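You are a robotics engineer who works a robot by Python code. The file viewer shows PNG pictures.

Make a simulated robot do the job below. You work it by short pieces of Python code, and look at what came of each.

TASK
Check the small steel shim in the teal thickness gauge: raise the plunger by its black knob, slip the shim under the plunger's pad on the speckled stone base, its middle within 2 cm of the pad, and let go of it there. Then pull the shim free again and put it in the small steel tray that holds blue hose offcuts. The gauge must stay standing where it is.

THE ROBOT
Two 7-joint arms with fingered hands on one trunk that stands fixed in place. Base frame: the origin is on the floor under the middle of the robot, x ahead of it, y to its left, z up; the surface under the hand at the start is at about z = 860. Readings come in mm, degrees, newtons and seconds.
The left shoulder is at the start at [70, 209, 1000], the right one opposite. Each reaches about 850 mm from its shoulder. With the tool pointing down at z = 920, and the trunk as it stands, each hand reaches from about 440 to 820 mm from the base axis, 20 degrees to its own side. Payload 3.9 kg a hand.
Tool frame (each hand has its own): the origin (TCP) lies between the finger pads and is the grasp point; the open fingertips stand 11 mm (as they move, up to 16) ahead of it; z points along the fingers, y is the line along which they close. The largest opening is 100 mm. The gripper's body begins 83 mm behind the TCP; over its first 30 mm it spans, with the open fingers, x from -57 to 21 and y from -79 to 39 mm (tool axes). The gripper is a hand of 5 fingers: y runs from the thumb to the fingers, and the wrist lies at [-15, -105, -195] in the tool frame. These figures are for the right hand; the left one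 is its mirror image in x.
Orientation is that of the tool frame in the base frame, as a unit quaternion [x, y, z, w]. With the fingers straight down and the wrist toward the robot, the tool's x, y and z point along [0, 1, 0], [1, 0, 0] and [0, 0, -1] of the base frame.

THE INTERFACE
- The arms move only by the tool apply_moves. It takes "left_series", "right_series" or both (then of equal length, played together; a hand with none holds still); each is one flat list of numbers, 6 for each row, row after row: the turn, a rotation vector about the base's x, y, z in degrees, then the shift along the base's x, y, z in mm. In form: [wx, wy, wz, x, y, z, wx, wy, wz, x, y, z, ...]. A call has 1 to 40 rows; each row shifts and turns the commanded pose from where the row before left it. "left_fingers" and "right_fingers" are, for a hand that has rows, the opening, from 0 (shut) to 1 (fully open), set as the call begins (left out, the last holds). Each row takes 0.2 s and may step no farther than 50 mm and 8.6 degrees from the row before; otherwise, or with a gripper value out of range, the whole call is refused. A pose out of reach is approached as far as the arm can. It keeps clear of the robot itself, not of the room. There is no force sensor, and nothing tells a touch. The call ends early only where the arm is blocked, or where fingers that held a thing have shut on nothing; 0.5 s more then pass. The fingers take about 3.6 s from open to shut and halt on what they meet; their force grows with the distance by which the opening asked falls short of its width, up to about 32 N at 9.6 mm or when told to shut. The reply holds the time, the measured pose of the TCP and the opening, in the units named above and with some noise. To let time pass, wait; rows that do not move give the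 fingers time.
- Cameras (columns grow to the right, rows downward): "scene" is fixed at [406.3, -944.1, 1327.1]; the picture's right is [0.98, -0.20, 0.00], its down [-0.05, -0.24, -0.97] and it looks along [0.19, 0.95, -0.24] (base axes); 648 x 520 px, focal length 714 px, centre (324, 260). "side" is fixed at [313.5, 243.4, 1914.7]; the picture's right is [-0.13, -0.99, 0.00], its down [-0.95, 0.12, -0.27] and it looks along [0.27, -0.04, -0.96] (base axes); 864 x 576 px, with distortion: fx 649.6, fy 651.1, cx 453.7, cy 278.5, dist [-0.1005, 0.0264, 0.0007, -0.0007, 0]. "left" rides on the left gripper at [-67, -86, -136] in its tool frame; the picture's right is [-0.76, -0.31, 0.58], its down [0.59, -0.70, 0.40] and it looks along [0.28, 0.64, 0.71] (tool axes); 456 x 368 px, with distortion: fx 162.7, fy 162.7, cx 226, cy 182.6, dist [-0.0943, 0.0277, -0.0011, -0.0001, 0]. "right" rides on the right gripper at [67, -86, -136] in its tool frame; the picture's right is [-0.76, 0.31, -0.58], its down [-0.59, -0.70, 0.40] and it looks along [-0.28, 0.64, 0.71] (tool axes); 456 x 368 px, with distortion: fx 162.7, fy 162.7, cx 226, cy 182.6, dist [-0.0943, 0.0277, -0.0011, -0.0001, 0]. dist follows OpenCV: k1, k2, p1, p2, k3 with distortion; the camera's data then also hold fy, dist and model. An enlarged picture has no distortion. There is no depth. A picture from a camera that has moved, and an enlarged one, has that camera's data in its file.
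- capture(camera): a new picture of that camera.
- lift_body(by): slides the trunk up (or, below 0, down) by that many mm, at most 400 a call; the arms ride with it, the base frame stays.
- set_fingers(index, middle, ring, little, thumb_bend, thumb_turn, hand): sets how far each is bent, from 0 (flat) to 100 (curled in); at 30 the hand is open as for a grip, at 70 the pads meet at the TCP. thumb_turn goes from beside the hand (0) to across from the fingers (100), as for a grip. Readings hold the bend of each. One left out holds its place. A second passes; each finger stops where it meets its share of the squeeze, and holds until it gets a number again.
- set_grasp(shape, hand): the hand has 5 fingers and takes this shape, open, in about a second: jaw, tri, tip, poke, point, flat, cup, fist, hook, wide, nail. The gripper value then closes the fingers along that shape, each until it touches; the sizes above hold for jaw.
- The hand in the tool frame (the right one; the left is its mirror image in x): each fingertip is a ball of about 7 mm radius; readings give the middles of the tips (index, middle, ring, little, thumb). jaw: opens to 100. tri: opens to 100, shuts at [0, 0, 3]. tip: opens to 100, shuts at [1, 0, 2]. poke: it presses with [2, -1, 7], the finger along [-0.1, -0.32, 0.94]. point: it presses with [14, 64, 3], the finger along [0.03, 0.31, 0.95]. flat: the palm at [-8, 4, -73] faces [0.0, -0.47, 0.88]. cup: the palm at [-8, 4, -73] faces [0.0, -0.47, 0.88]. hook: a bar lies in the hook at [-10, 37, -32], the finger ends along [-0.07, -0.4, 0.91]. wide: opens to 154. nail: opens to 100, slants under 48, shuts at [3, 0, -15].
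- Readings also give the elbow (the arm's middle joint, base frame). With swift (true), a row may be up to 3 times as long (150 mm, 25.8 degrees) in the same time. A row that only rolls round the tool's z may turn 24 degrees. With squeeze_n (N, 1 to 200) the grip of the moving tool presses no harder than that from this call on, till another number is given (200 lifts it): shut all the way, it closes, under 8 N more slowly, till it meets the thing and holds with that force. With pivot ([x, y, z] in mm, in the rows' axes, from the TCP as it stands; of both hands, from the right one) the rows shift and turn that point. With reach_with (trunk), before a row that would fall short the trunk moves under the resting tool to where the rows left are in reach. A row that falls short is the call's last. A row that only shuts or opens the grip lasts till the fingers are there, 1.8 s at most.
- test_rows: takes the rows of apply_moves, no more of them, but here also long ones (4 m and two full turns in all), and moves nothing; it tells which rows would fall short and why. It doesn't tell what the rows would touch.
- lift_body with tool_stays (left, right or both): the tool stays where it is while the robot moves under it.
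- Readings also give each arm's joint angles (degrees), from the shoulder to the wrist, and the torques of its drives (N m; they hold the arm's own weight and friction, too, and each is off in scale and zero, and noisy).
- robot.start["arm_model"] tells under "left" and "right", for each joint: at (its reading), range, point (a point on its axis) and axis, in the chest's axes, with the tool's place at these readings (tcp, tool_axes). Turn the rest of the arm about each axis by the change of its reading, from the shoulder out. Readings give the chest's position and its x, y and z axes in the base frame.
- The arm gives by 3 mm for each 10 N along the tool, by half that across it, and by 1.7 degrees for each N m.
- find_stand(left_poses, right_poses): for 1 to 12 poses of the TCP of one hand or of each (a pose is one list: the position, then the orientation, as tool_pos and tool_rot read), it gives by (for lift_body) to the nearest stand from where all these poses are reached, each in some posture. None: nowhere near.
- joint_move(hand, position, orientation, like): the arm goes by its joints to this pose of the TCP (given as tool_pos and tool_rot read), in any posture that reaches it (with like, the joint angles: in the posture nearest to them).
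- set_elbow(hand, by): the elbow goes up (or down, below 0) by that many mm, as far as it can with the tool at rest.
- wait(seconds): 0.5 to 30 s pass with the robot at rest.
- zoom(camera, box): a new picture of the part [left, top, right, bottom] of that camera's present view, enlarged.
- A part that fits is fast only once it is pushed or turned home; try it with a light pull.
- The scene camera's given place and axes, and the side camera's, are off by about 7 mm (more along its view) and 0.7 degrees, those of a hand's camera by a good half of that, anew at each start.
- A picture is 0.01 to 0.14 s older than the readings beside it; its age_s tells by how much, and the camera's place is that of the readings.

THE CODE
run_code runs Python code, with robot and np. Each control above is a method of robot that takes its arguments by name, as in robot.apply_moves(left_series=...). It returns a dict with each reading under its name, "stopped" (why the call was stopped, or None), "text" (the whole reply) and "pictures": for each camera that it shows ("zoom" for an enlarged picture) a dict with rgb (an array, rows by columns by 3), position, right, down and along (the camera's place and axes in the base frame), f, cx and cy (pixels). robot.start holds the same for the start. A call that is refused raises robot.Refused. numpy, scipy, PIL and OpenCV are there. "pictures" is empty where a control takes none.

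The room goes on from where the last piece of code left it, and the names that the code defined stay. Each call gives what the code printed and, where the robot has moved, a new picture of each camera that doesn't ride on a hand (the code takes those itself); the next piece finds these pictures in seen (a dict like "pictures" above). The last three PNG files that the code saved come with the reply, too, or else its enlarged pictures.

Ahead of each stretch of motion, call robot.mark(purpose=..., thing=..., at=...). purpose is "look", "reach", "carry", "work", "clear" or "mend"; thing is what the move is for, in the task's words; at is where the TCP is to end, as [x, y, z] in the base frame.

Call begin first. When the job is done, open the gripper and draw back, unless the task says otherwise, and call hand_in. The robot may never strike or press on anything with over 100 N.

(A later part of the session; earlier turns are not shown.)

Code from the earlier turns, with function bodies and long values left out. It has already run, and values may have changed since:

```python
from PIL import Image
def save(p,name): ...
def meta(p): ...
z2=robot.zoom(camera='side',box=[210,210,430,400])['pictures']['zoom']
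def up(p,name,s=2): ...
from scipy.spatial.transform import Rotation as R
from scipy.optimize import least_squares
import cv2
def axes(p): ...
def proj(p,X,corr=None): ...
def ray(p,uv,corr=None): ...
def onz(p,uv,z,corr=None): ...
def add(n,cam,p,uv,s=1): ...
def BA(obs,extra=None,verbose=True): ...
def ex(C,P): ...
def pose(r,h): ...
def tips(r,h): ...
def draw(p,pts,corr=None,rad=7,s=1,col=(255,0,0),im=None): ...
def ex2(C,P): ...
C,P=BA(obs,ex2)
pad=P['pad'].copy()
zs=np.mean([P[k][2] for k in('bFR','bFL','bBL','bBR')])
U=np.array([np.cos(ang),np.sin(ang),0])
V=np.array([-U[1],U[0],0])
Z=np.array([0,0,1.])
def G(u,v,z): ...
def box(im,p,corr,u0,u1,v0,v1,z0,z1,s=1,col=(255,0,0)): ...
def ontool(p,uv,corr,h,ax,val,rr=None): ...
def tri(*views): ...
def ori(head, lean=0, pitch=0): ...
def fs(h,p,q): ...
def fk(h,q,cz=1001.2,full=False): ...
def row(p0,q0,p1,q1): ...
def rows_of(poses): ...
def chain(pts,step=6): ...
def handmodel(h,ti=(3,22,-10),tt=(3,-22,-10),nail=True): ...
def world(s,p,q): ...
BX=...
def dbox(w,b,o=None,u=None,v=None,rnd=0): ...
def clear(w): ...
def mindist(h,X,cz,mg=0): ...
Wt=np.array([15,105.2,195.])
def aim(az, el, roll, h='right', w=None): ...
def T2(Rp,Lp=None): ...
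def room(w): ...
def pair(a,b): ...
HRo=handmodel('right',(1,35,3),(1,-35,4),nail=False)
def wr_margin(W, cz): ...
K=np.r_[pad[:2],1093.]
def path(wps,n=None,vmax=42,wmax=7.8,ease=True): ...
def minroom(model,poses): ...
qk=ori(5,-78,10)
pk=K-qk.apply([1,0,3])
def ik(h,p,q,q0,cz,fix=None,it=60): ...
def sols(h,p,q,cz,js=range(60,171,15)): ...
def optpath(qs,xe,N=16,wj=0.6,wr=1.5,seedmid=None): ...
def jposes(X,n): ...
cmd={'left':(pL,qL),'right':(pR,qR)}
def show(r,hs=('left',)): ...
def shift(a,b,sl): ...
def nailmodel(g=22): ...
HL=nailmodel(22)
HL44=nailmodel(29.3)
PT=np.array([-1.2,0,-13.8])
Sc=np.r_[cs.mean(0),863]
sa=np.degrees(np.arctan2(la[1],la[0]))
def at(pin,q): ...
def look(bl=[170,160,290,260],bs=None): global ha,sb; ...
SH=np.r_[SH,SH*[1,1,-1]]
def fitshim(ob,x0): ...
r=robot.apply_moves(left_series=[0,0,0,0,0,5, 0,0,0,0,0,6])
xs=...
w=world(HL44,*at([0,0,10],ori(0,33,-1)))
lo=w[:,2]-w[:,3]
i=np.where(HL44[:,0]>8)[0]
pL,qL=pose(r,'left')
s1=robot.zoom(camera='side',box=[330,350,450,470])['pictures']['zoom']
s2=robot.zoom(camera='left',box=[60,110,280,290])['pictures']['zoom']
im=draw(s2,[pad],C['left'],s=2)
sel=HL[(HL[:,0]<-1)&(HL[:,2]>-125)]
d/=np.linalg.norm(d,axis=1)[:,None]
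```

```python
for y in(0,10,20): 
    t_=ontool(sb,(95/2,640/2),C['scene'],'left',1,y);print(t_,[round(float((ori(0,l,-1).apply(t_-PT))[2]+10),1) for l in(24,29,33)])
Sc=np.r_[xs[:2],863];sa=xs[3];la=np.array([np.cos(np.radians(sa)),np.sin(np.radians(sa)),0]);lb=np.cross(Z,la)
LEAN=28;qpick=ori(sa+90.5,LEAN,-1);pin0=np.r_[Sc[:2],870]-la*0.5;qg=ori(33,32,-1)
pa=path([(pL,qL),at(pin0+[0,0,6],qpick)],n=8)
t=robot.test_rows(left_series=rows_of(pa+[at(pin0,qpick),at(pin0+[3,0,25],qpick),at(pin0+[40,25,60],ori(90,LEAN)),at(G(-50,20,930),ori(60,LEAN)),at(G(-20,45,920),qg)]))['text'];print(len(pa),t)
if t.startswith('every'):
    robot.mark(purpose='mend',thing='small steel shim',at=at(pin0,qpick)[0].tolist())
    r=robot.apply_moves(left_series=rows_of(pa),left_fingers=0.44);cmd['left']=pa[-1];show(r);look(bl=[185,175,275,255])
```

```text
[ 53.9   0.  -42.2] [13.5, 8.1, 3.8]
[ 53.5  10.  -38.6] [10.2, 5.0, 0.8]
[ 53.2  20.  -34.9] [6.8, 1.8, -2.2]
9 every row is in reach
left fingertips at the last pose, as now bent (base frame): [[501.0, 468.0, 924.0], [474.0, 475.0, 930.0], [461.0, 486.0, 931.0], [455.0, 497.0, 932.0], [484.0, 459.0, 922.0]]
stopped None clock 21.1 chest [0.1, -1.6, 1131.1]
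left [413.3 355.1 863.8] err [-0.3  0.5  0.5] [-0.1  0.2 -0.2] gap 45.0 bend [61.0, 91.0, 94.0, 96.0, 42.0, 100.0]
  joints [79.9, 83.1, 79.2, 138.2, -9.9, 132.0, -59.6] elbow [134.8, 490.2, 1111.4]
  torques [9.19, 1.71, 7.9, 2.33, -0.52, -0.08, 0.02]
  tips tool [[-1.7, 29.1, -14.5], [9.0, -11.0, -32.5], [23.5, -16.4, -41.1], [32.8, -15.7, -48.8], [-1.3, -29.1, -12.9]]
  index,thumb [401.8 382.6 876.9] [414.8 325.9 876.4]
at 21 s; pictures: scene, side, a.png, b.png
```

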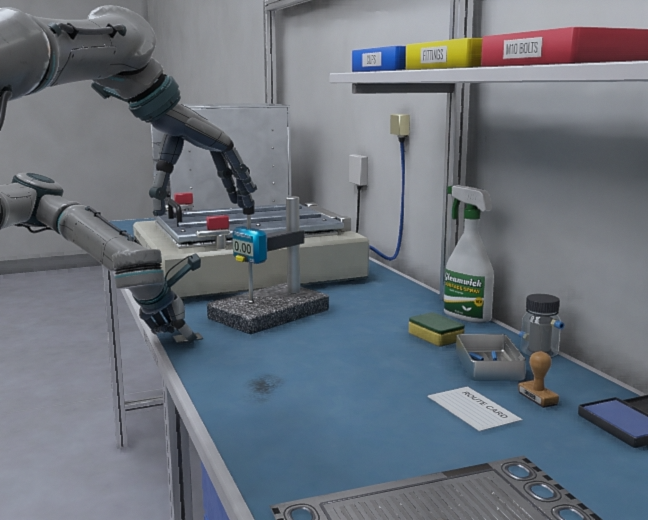

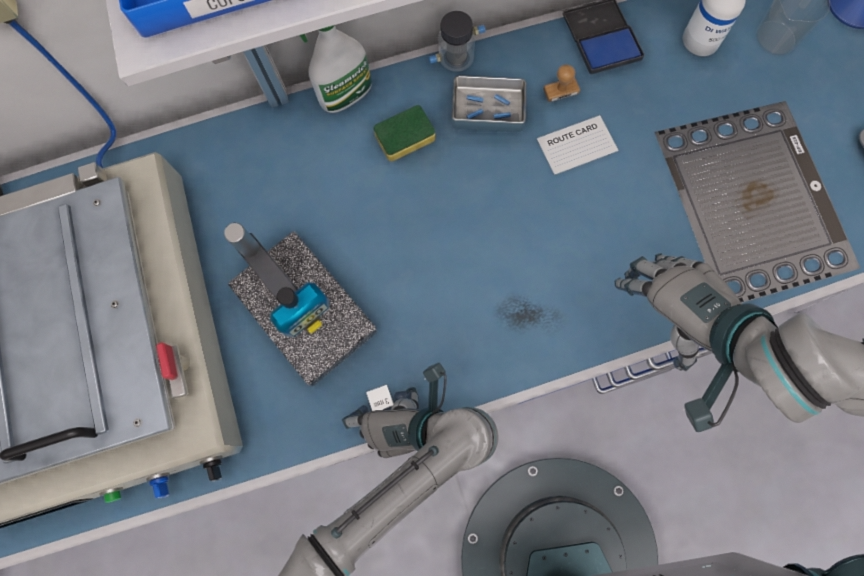

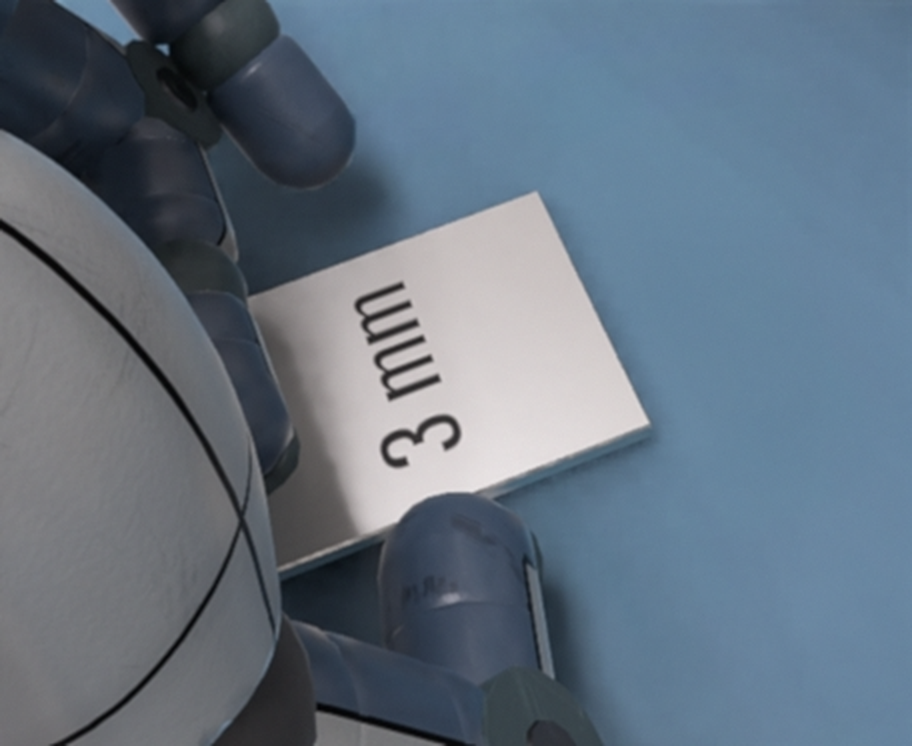

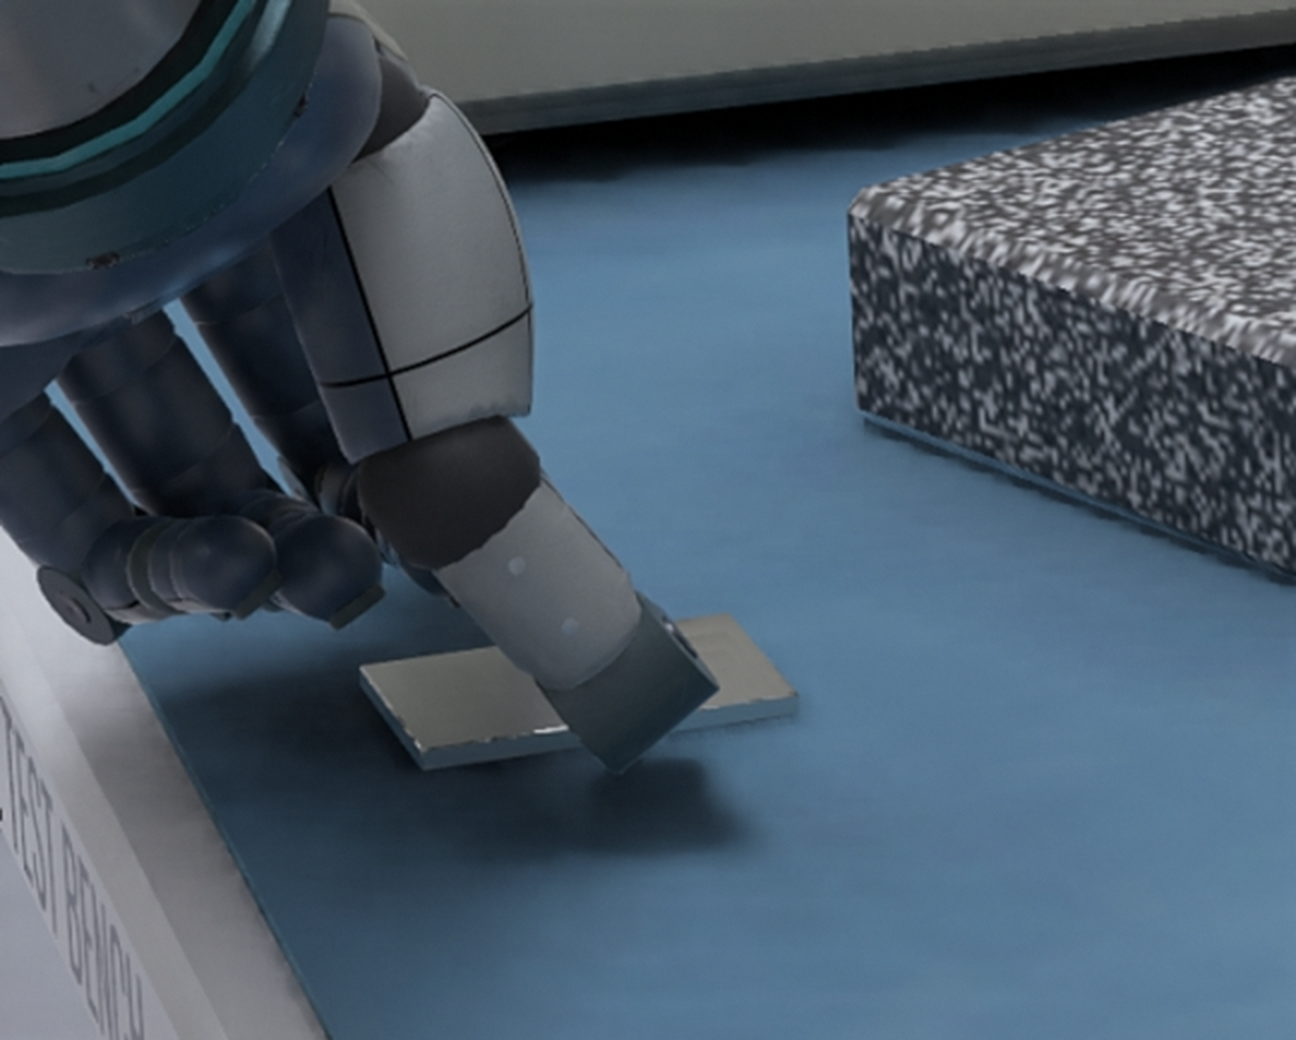

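```python
def dz(h,steps,**kw):
    global r
    r=robot.apply_moves(**{h+'_series':[x for s in steps for x in(0,0,0,0,0,s)]},**kw);cmd[h]=(cmd[h][0]+[0,0,sum(steps)],cmd[h][1]);show(r,(h,))
dz('left',[-4,-3,-1.5])
if tips(r,'left')[[0,4],2].max()<871.3:
    dz('left',[0],left_fingers=0,squeeze_n=7);r_grip=r
    hg=robot.zoom(camera='left',box=[185,175,275,255])['pictures']['zoom'];up(hg,'c.png')
    if 26<r['left_finger_gap']<30:
        robot.mark(purpose='carry',thing='small steel shim',at=[413,355,875])
        dz('left',[4,6,6,3])
look(bl=[185,175,275,255])
```

```text
stopped None clock 21.8 chest [-0.1, -1.6, 1131.1]
left [412.5 354.5 855.4] err [-1.1 -0.1  0.6] [-0.1  0.1 -0.3] gap 45.0 bend [61.0, 91.0, 94.0, 96.0, 42.0, 100.0]
  joints [79.1, 82.4, 78.5, 137.6, -10.1, 131.0, -58.1] elbow [133.9, 489.0, 1114.5]
  torques [8.41, 1.88, 6.67, 1.33, -0.4, -0.12, 0.02]
  tips tool [[-1.7, 29.1, -14.5], [9.0, -11.0, -32.5], [23.5, -16.4, -41.1], [32.8, -15.7, -48.8], [-1.3, -29.1, -12.9]]
  index,thumb [401.  382.  868.5] [413.9 325.3 867.9]
stopped None clock 23.9 chest [-0.3, -1.9, 1131.1]
left [412.1 354.8 857. ] err [-1.5  0.2  2.2] [-0.1  0.1 -0.3] gap 26.2 bend [71.0, 96.0, 98.0, 100.0, 47.0, 100.0]
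  joints [79.1, 82.5, 78.5, 137.7, -10.1, 130.9, -58.1] elbow [133.9, 489.0, 1114.5]
  torques [8.17, 2.09, 6.37, 1.27, -0.29, 0.04, 0.01]
  tips tool [[-2.7, 20.1, -13.6], [8.0, -15.6, -41.0], [23.6, -19.2, -47.3], [31.7, -18.3, -55.7], [-2.0, -22.5, -13.8]]
  index,thumb [403.8 373.8 869.9] [412.3 332.1 870.5]
stopped None clock 25.1 chest [0.1, -1.5, 1131.1]
left [412.5 354.1 874.5] err [-1.1 -0.5  0.7] [-0.3  0.3 -0.2] gap 26.6 bend [71.0, 98.0, 99.0, 100.0, 47.0, 100.0]
  joints [81.7, 83.6, 79.4, 138.9, -9.6, 133.6, -61.6] elbow [130.1, 491.3, 1115.7]
  torques [10.03, 1.37, 8.02, 1.17, -0.59, -0.03, 0.01]
  tips tool [[-2.7, 20.1, -13.6], [8.2, -15.0, -43.7], [23.4, -18.5, -49.7], [32.9, -16.3, -57.4], [-2.0, -22.5, -13.8]]
  index,thumb [404.3 373.1 887.4] [412.8 331.4 888.1]
at 25 s; pictures: scene, side, c.png, a.png, b.png
```

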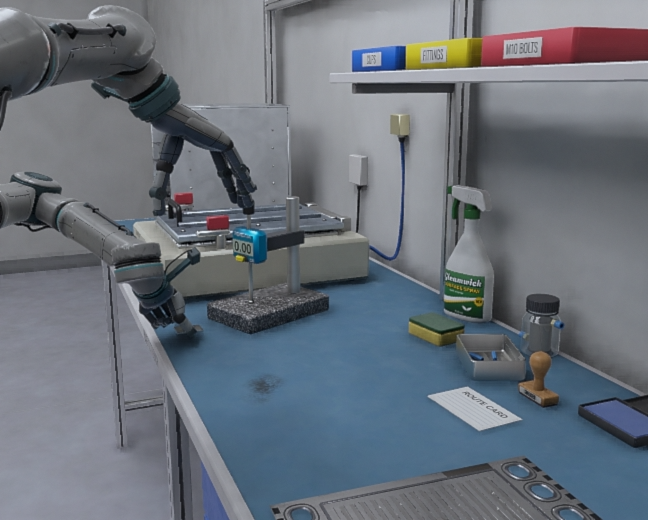

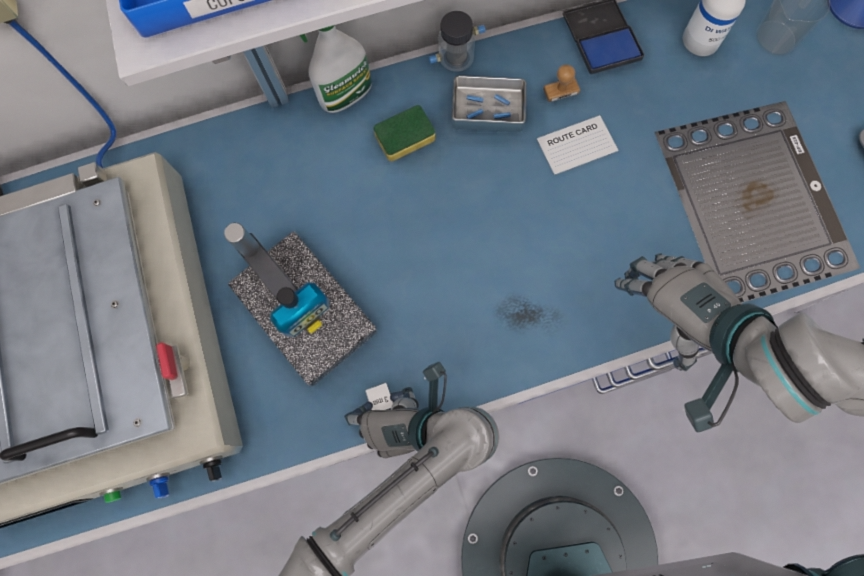

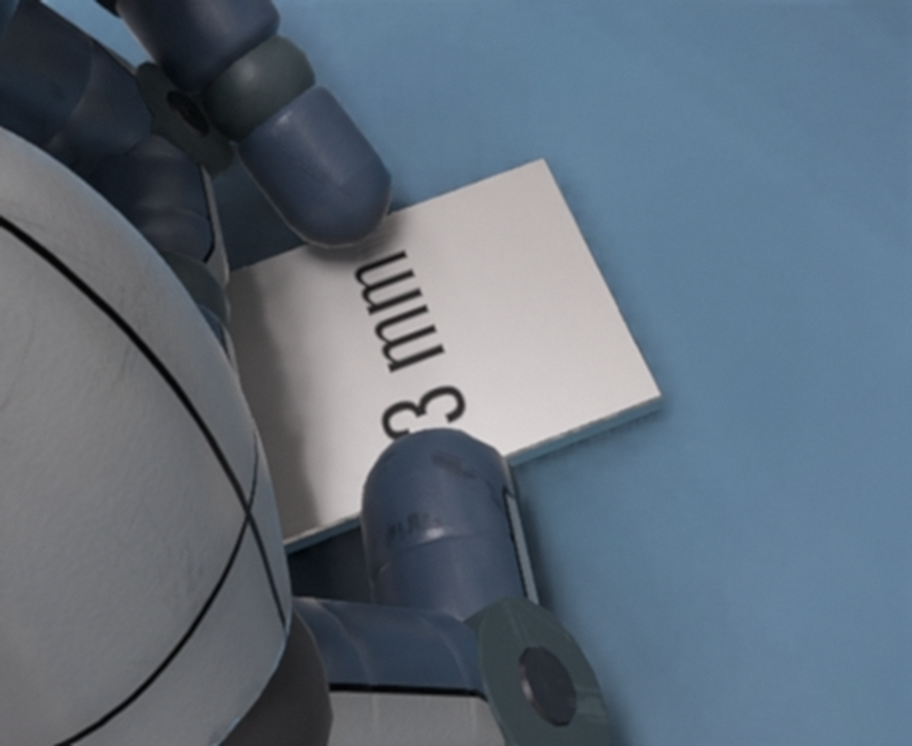

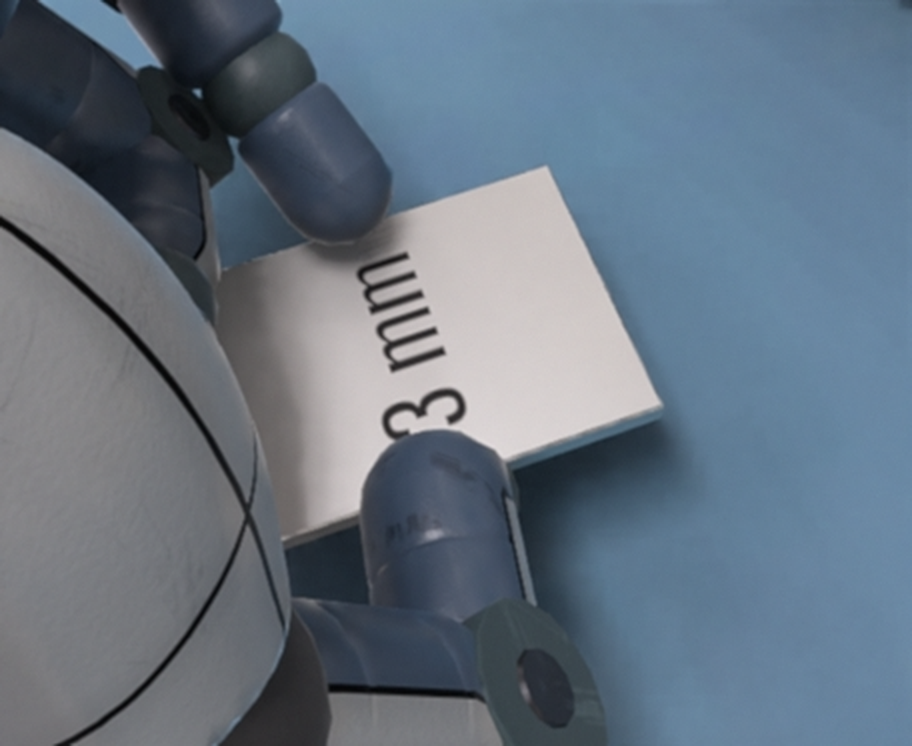

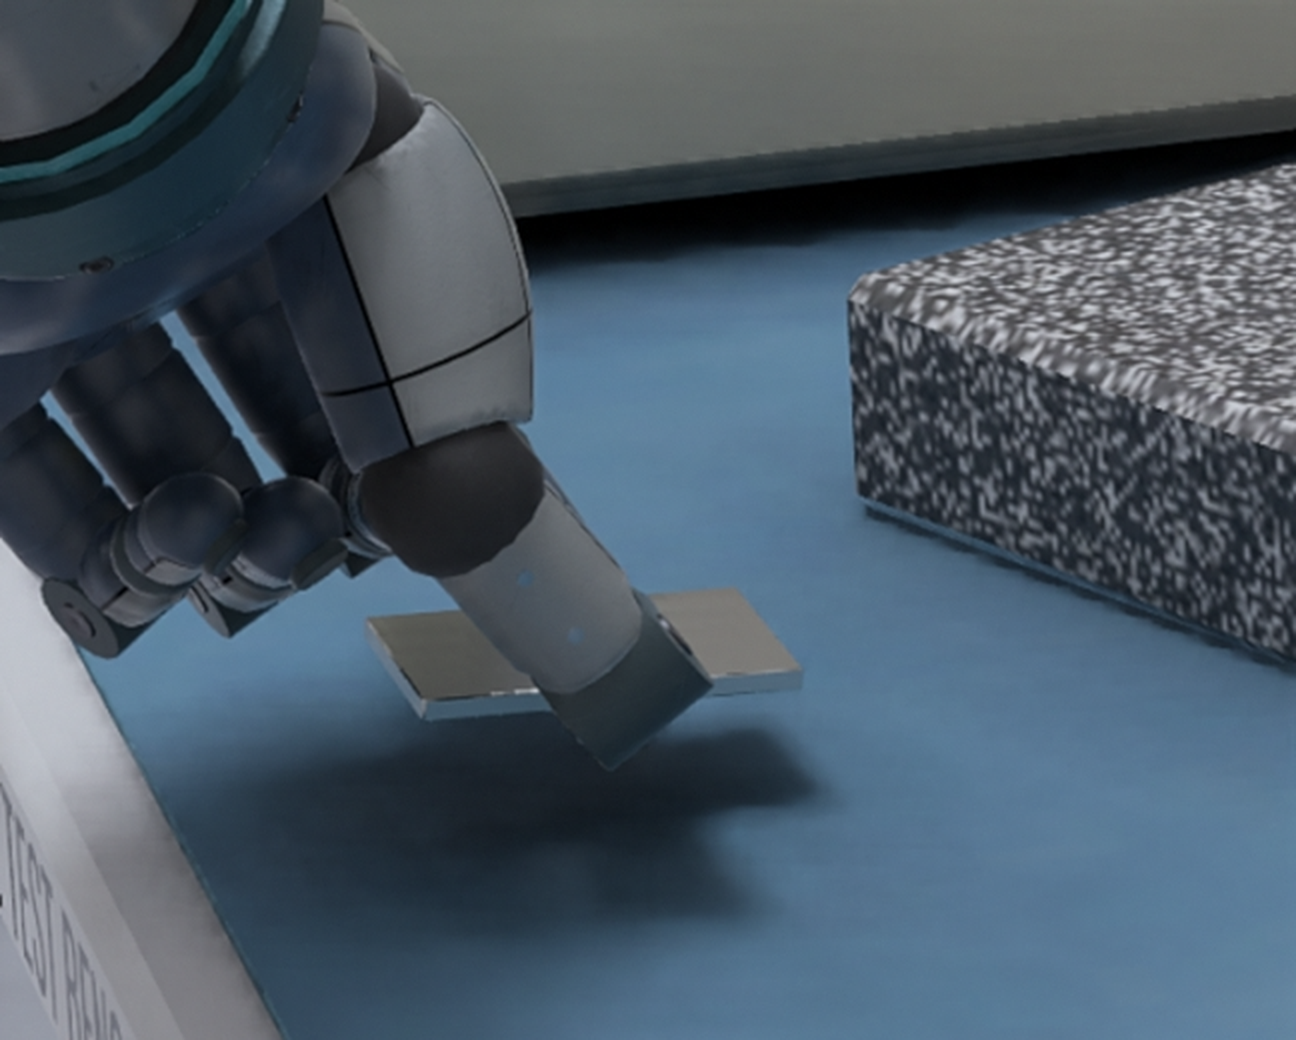

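```python
robot.mark(purpose='reach',thing='black knob',at=[536,440,1093])
r=robot.set_grasp(shape='tip',hand='right');show(r,('left','right'))
h1=ha;look(bl=[185,175,275,255])
pL,qL=pose(r,'left');pR,qR=pose(r,'right')
qk=ori(5,-78,10);KT=np.array([1,0,0.]);pk=K-qk.apply(KT)
qg=ori(33.5,31,-1)
LW=[(pL,qL),at(G(-120,-1,917),ori(96,28,-1)),at(G(-62,22,922),ori(66,29,-1)),at(G(-15,42,916),ori(40,31,-1)),at(G(-2,44,909),qg)]
RW=[(pR,qR),(np.array([545,170,1140.]),aim(48,24,42)),(pk-qk.apply([0,0,110])+[5,0,5],ori(0,-73,10)),(pk-qk.apply([0,0,45]),qk)]
n=max(len(path(LW,vmax=22,wmax=6)),len(path(RW,vmax=35,wmax=7)))-1
la_=path(LW,n=n,vmax=22,wmax=6);ra_=path(RW,n=n,vmax=35,wmax=7)
print(n,minroom(HL,la_),minroom(HRo,ra_),[pair(world(HL,*a_),world(HRo,*b_)) for a_,b_ in zip(la_,ra_)])
print(robot.test_rows(left_series=rows_of(la_+[la_[-1]]*2+[at(G(-2,16,904),ori(33.5,32,-1))]),right_series=rows_of(ra_+[(pk,qk),(pk+[0,0,15],qk),(pk+[0,0,15],qk)]))['text'])
x=np.array(r['right_joint angles'])
for p,q in ra_+[(pk,qk)]:
    x2=ik('right',p,q,x,1131)
    if x2 is not None: x=x2
    print(p,p+q.apply(-Wt),x2)
```

```text
stopped None clock 26.0 chest [0.0, -1.5, 1131.1]
left [412.5 354.1 874.3] err [-1.1 -0.5  0.5] [-0.3  0.3 -0.2] gap 26.6 bend [71.0, 98.0, 99.0, 100.0, 47.0, 100.0]
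  joints [81.7, 83.5, 79.4, 138.9, -9.6, 133.6, -61.5] elbow [130.1, 491.3, 1115.7]
  torques [9.67, 0.94, 7.56, 1.78, -0.62, -0.1, 0.01]
  tips tool [[-2.7, 20.1, -13.6], [8.2, -15.0, -43.7], [23.4, -18.5, -49.7], [32.9, -16.3, -57.4], [-2.0, -22.5, -13.8]]
  index,thumb [404.3 373.1 887.2] [412.8 331.4 887.9]
right [ 432.7   -0.7 1174.6] err [ 0.2 -1.1  0.6] [0. 0. 0.] gap 99.8 bend [30.0, 87.0, 92.0, 90.0, 29.0, 98.0]
  joints [144.6, 38.8, 76.2, 113.8, 84.8, 82.4, -152.1] elbow [214.8, -367.3, 1324.2]
  torques [10.49, -1.21, 6.58, -5.96, -0.35, -0.48, 0.01]
  tips tool [[0.5, 54.8, -0.5], [-9.3, -8.5, -25.8], [-25.4, -16.2, -38.7], [-35.2, -13.7, -40.0], [0.3, -58.0, 3.0]]
  index,thumb [ 482.6   21.9 1175. ] [ 379.5  -23.9 1171.7]
15 {'head': 17.4, 'btn': 37.1, 'arm': 47.8, 'col': 62.1, 'mach': 44.3, 'lid': 82.5, 'red': 58.3, 'handle': 124.7} {'head': 46.8, 'btn': 90.7, 'arm': 77.0, 'col': 95.7, 'mach': 230.9, 'lid': 261.1, 'red': 214.8, 'handle': 296.7} [228.4, 219.2, 204.3, 197.7, 198.8, 183.9, 169.2, 154.1, 139.2, 125.3, 112.7, 101.4, 91.3, 78.8, 67.7, 62.2]
every row is in reach
left fingertips at the last pose, as now bent (base frame): [[544.0, 462.0, 905.0], [501.0, 463.0, 924.0], [489.0, 475.0, 922.0], [484.0, 486.0, 922.0], [508.0, 439.0, 905.0]]
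right fingertips at the last pose, as now bent (base frame): [[590.0, 445.0, 1118.0], [531.0, 412.0, 1102.0], [527.0, 396.0, 1088.0], [532.0, 393.0, 1080.0], [479.0, 438.0, 1096.0]]
[ 432.7   -0.7 1174.6] [ 342.9  -57.1 1369.7] [ 144.5   38.9   76.1  113.7   84.8   82.4 -152. ]
[ 446.8   11.6 1171.4] [ 353.1  -55.4 1361.3] [ 142.2   38.4   76.4  113.    83.5   78.2 -147.9]
[ 471.5   34.9 1165.8] [ 370.8  -50.4 1344.4] [ 138.    37.2   76.7  111.7   80.6   70.7 -139.9]
[ 494.4   59.8 1160.2] [ 386.5  -42.7 1325. ] [ 134.    35.6   76.9  110.4   76.5   63.3 -130.8]
[ 514.3   85.7 1154.9] [ 399.1  -32.1 1303.8] [ 130.3   33.5   76.8  109.2   70.7   56.3 -120.1]
[ 530.   112.6 1149.8] [ 407.8  -18.4 1281. ] [ 126.9   31.1   76.6  108.2   62.5   50.4 -107.5]
[ 540.5  140.3 1144.9] [ 411.5   -1.7 1256.8] [123.3  28.2  76.7 107.5  51.   46.7 -93. ]
[ 545.   168.7 1140.2] [ 409.5   18.3 1231.5] [119.   25.   77.7 107.   36.7  46.5 -78.2]
[ 545.6  198.5 1136.1] [ 415.6   37.3 1216.3] [113.8  21.7  80.3 104.   31.4  45.2 -70.7]
[ 546.2  230.  1132.7] [ 421.6   59.2 1200.8] [108.2  17.7  83.1 100.2  26.1  43.9 -63.8]
[ 546.6  262.5 1129.2] [ 427.    83.6 1184.1] [102.5  13.2  86.1  95.6  20.4  42.5 -57.2]
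[ 546.8  295.5 1125.3] [ 431.7  110.  1165.9] [ 96.4   8.   89.1  90.3  14.2  40.8 -51.1]
[ 547.   328.4 1120.2] [ 435.6  138.  1145.7] [ 89.9   2.3  92.4  84.2   7.5  38.4 -45.2]
[ 544.5  361.6 1112.2] [ 442.8  164.8 1128.4] [ 85.7  -3.6  94.1  76.5   4.7  32.4 -42.6]
[ 540.7  384.3 1105. ] [ 446.3  183.5 1115.2] [ 82.8  -7.9  95.3  70.9   2.6  27.8 -41.1]
[ 538.7  395.6 1101.3] [ 448.   193.  1108.5] [ 81.3 -10.2  96.   67.8   1.5  25.3 -40.4]
[ 536.5  439.6 1092. ] [ 445.7  237.  1099.2] [ 80.2 -20.8  96.7  54.    0.3  21.4 -39.6]
at 26 s; pictures: scene, side, a.png, b.png
```

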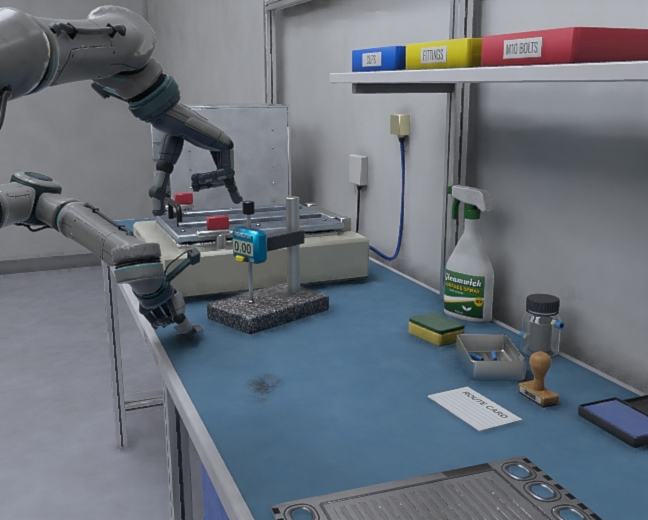

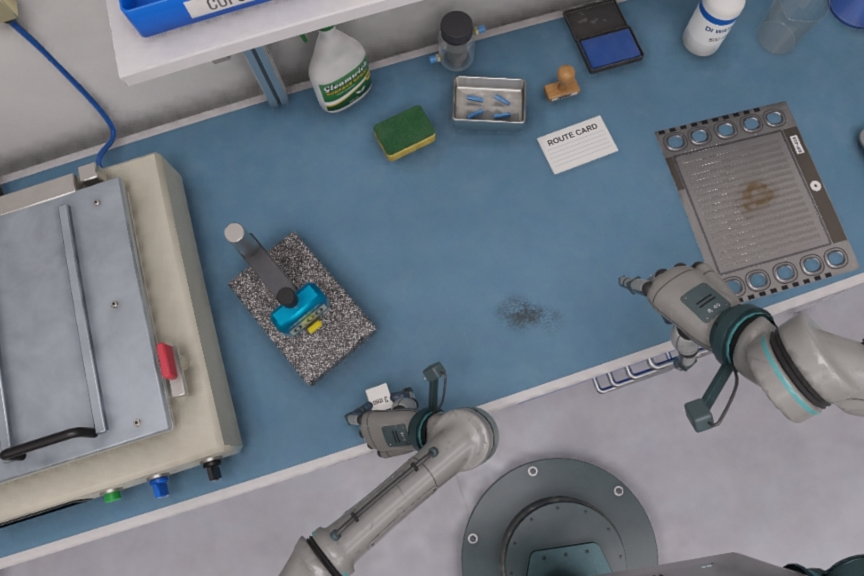

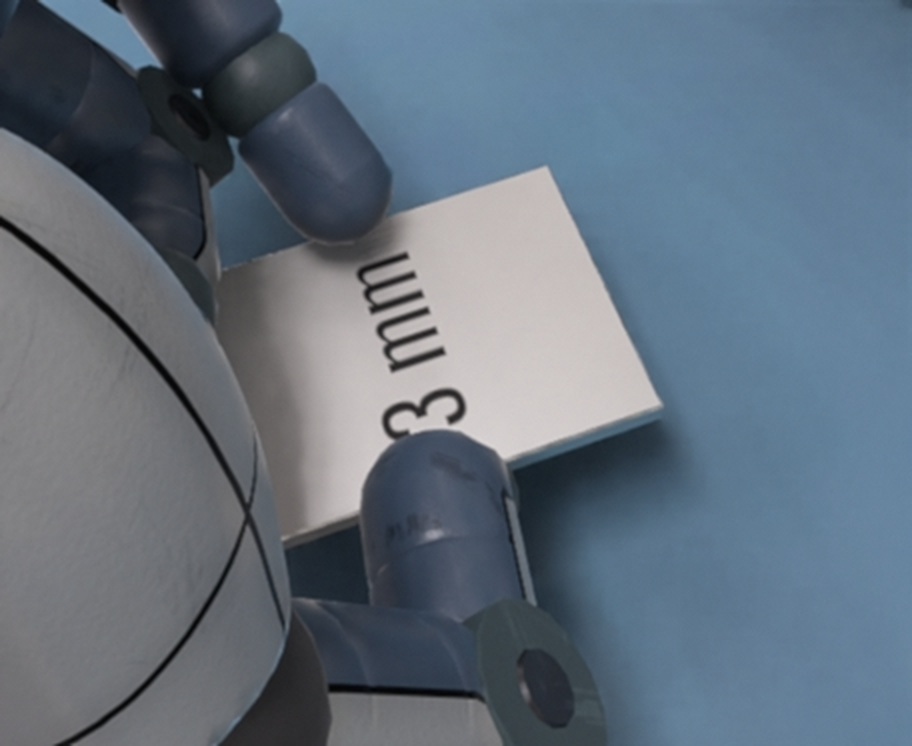

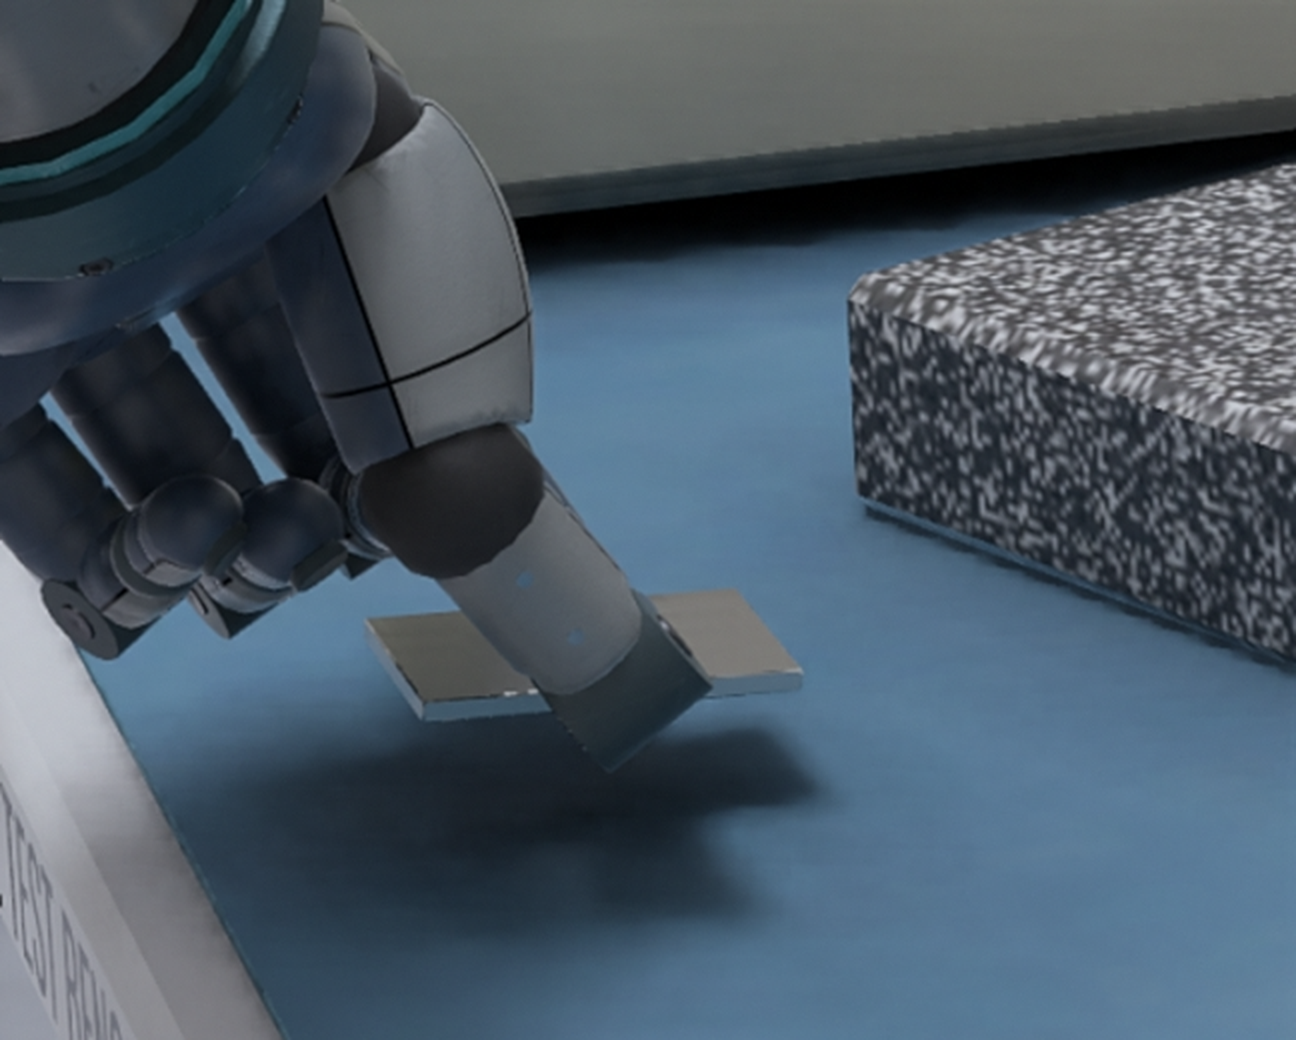

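```python
xs,W=fitshim([(0,ha,'left',(662/2,405/2)),(1,ha,'left',(546/2,166/2)),(0,sb,'scene',(803/2,672/2)),(1,sb,'scene',(736/2,589/2)),(2,sb,'scene',(366/2,619/2)),(3,sb,'scene',(424/2,704/2))],[408,353,879,sa,3,0])
SHt=qL.inv().apply(W-pL);print(SHt.mean(0))
n=18;la_=path(LW,n=n,vmax=22,wmax=6);ra_=path(RW,n=n,vmax=35,wmax=7)
def gc(X): X=np.atleast_2d(X);return np.squeeze(np.c_[(X-pad)@U,(X-pad)@V,X[:,2]])
shp=np.array([SHt[4]+(SHt[5]-SHt[4])*a+(SHt[7]-SHt[4])*b for a in np.linspace(0,1,8) for b in np.linspace(0,1,8)]);shp=np.c_[shp,np.zeros(len(shp))]
stone=(-62,155,-68,68,860,894);rod=(-6,6,-6,6,894,990)
st=[round(float(min(dbox(world(shp,*a),stone),dbox(world(HL,*a),stone))),1) for a in la_];rd=[round(float(min(dbox(world(shp,*a),rod),dbox(world(HL,*a),rod))),1) for a in la_];print(st,rd)
t=robot.test_rows(left_series=rows_of(la_),right_series=rows_of(ra_))['text']
if t.startswith('every') and min(st)>2 and min(rd)>8:
    robot.mark(purpose='carry',thing='small steel shim',at=la_[-1][0].tolist())
    r=robot.apply_moves(left_series=rows_of(la_),right_series=rows_of(ra_),right_fingers=0.5);cmd['left']=la_[-1];cmd['right']=ra_[-1];show(r,('left','right'))
    look(bl=[150,120,330,270],bs=[170,160,340,330])
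    hr=robot.zoom(camera='right',box=[130,120,310,270])['pictures']['zoom'];up(hr,'c.png')
```

```text
shim [409.  353.7 878.2  12.3   2.9   1.2] cost 0.78 low [875.1 875.8 878.3 877.6]
[ 1.3  0.3 -5.1]
[62.9, 56.3, 44.4, 32.8, 23.3, 17.5, 15.6, 16.1, 16.5, 16.7, 16.6, 16.5, 16.1, 15.2, 14.1, 12.5, 10.0, 6.3, 4.2] [120.3, 112.9, 100.4, 87.0, 75.3, 65.9, 57.2, 49.1, 41.3, 33.9, 26.6, 19.8, 13.9, 9.9, 9.4, 9.6, 10.4, 10.9, 11.3]
stopped None clock 30.1 chest [-0.7, 0.7, 1132.7]
left [514.3 471.4 895.9] err [ 0.7  1.2 -0.7] [-0.  -0.3 -0.1] gap 26.7 bend [71.0, 97.0, 99.0, 100.0, 47.0, 100.0]
  joints [86.0, 102.6, 81.3, 105.4, 75.9, 36.3, -140.6] elbow [33.7, 495.3, 1128.5]
  torques [9.03, 1.49, 11.09, 0.13, -0.16, -0.48, 0.11]
  tips tool [[-3.3, 19.4, -12.7], [8.5, -15.1, -42.5], [23.2, -17.8, -49.7], [32.5, -16.8, -57.0], [-1.8, -22.7, -14.7]]
  index,thumb [528.6 485.3 908.2] [492.2 464.1 909.7]
right [ 539.3  396.9 1101.2] err [ 0.6  1.3 -0.1] [-0.2 -0.3 -0.2] gap 48.7 bend [49.0, 91.0, 94.0, 96.0, 51.0, 100.0]
  joints [80.4, -10.4, 96.8, 67.8, 1.2, 25.6, -41.9] elbow [344.8, -126.4, 1084.0]
  torques [15.62, -2.6, 8.89, 1.88, -0.28, -0.35, -0.01]
  tips tool [[0.4, 31.7, 5.2], [-8.5, -12.2, -32.2], [-23.1, -16.7, -40.1], [-32.4, -16.4, -47.5], [0.6, -33.0, 3.4]]
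  index,thumb [ 570.1  404.7 1106.2] [ 506.7  397.6 1095.2]
at 30 s; pictures: scene, side, a.png, b.png, c.png
```

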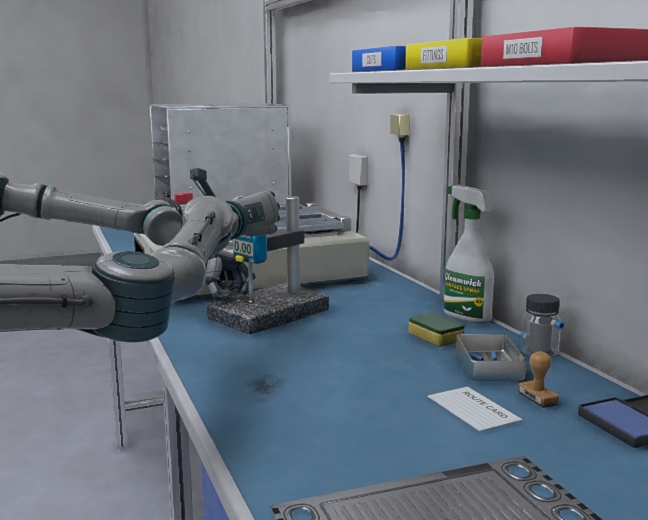

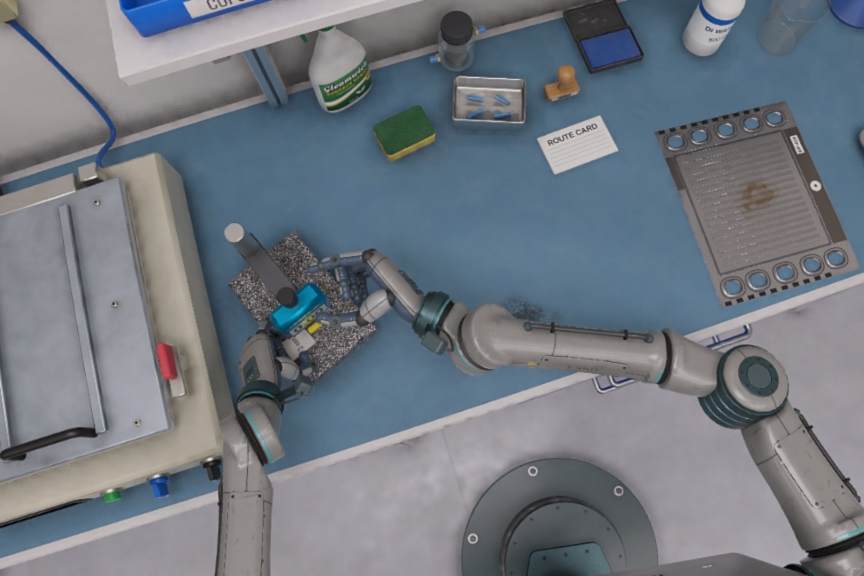

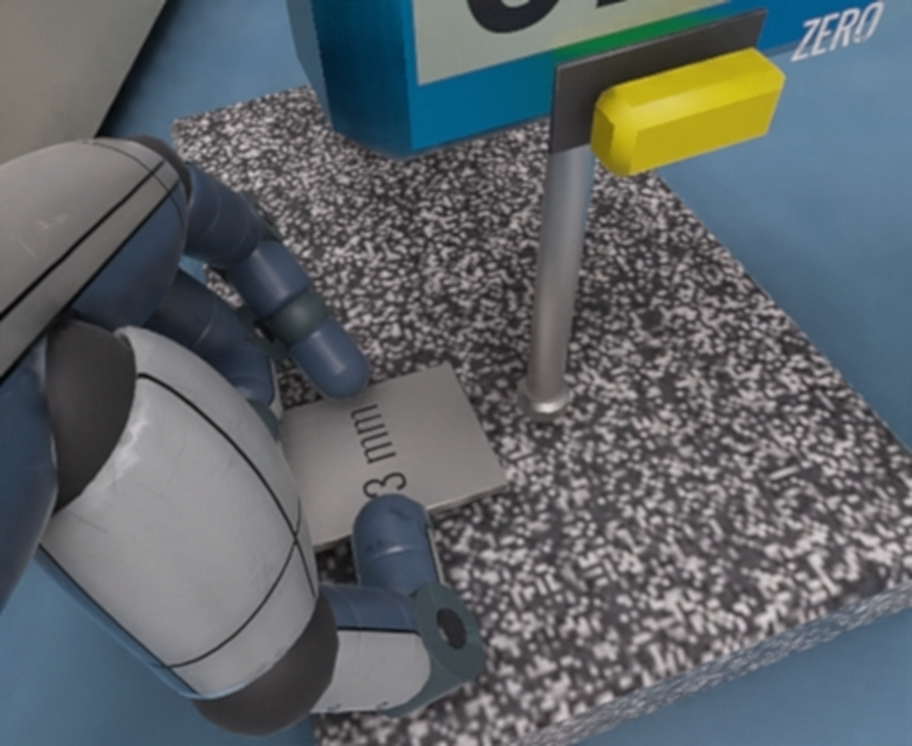

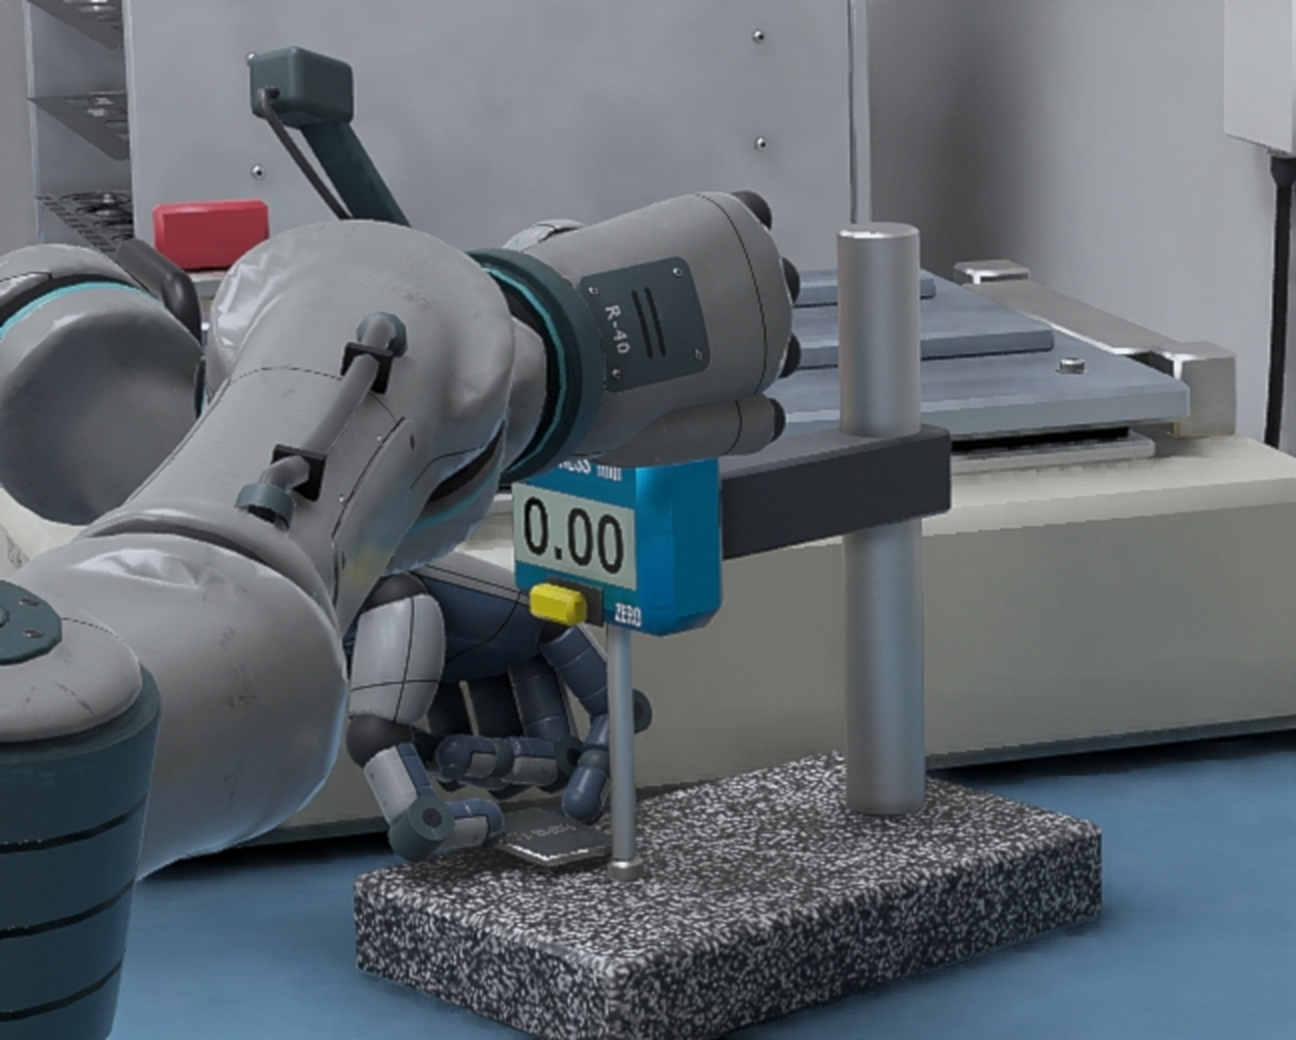

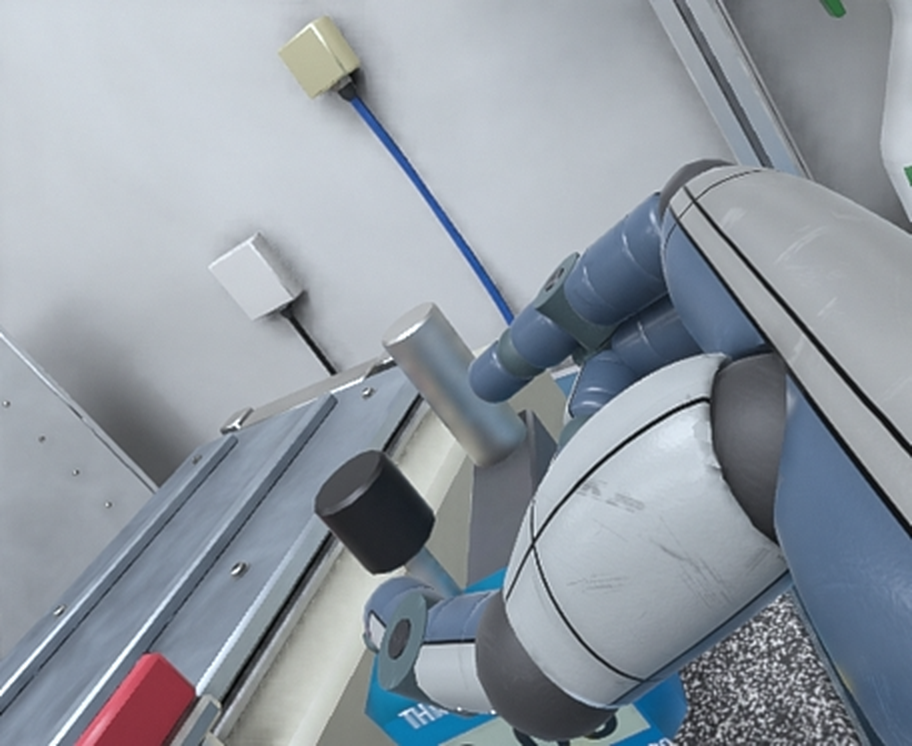

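```python
print('knob top',onz(hr,(349/2,483/2),1103.4,C['right']),tri((hr,(349/2,483/2),C['right']),(z2,(331,259),C['side'])))
print('pad',onz(ha,(545/2,398/2),898,C['left']),tri((ha,(545/2,403/2),C['left']),(sb,(625/2,871/2),C['scene'])))
print('idx',proj(hr,tips(r,'right')[0],C['right'])*2,proj(hr,tips(r,'right')[4],C['right'])*2)
pR,qR=pose(r,'right')
K=np.r_[pad[:2],1092.];KT=np.array([.7,-.5,1.5]);pk=K-qk.apply(KT)
ra_=path([(pR,qR),(pk,qk)],vmax=14);print(len(ra_),minroom(HRo,ra_))
t=robot.test_rows(right_series=rows_of(ra_+[(pk+[0,0,16],qk)]))['text'];print(t)
kk=tri((hr,(349/2,483/2),C['right']),(z2,(331,259),C['side']))[0]
if t.startswith('every') and np.linalg.norm(kk-P['knobT'])<5:
    robot.mark(purpose='reach',thing='black knob',at=pk.tolist())
    r=robot.apply_moves(right_series=rows_of(ra_),right_fingers=0.36);cmd['right']=ra_[-1];show(r,('right','left'))
    hr=robot.zoom(camera='right',box=[170,170,290,270])['pictures']['zoom'];up(hr,'c.png')
    s1=robot.zoom(camera='side',box=[230,240,390,350])['pictures']['zoom'];save(s1,'b.png')
```

```text
knob top [ 539.1  448.1 1103.4] (array([ 534.8,  438.2, 1107.7]), array([0.6, 0.6]))
pad [536.9 439.1 898. ] (array([535.8, 438.9, 897.3]), array([0.2, 0.2]))
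idx [504.7 376.7] [418.1 611.3]
6 {'head': 10.0, 'btn': 62.6, 'arm': 38.0, 'col': 65.6, 'mach': 189.4, 'lid': 218.0, 'red': 171.6, 'handle': 254.5}
every row is in reach
right fingertips at the last pose, as now bent (base frame): [[568.0, 444.0, 1113.0], [528.0, 404.0, 1104.0], [526.0, 392.0, 1091.0], [529.0, 383.0, 1083.0], [504.0, 438.0, 1102.0]]
stopped None clock 31.7 chest [-0.8, 0.4, 1132.7]
right [ 535.9  439.2 1092.6] err [-1.1  1.   0.9] [-0.   0.2 -0.1] gap 36.2 bend [54.0, 91.0, 94.0, 96.0, 56.0, 100.0]
  joints [79.8, -20.3, 96.9, 55.1, 0.3, 22.1, -40.2] elbow [327.0, -80.8, 1090.1]
  torques [15.44, -3.42, 7.85, 2.24, -0.23, -0.42, 0.02]
  tips tool [[0.1, 25.8, 3.1], [-9.9, -11.4, -32.2], [-23.1, -16.7, -40.1], [-34.3, -15.8, -49.1], [-0.3, -26.2, 2.8]]
  index,thumb [ 561.1  444.4 1096.5] [ 510.1  439.7 1087.3]
left [513.9 471.1 896. ] err [ 0.3  0.9 -0.6] [ 0.1 -0.3  0.1] gap 26.7 bend [71.0, 97.0, 99.0, 100.0, 47.0, 100.0]
  joints [86.0, 102.6, 81.3, 105.5, 75.7, 36.3, -140.3] elbow [34.7, 497.6, 1131.8]
  torques [8.56, 1.2, 10.93, -0.15, -0.1, -0.61, -0.01]
  tips tool [[-3.3, 19.4, -12.7], [8.5, -15.1, -42.5], [23.2, -17.8, -49.7], [32.5, -16.8, -57.0], [-1.8, -22.7, -14.7]]
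  index,thumb [528.1 485.  908.3] [491.8 463.7 909.8]
at 32 s; pictures: scene, side, c.png, b.png
```

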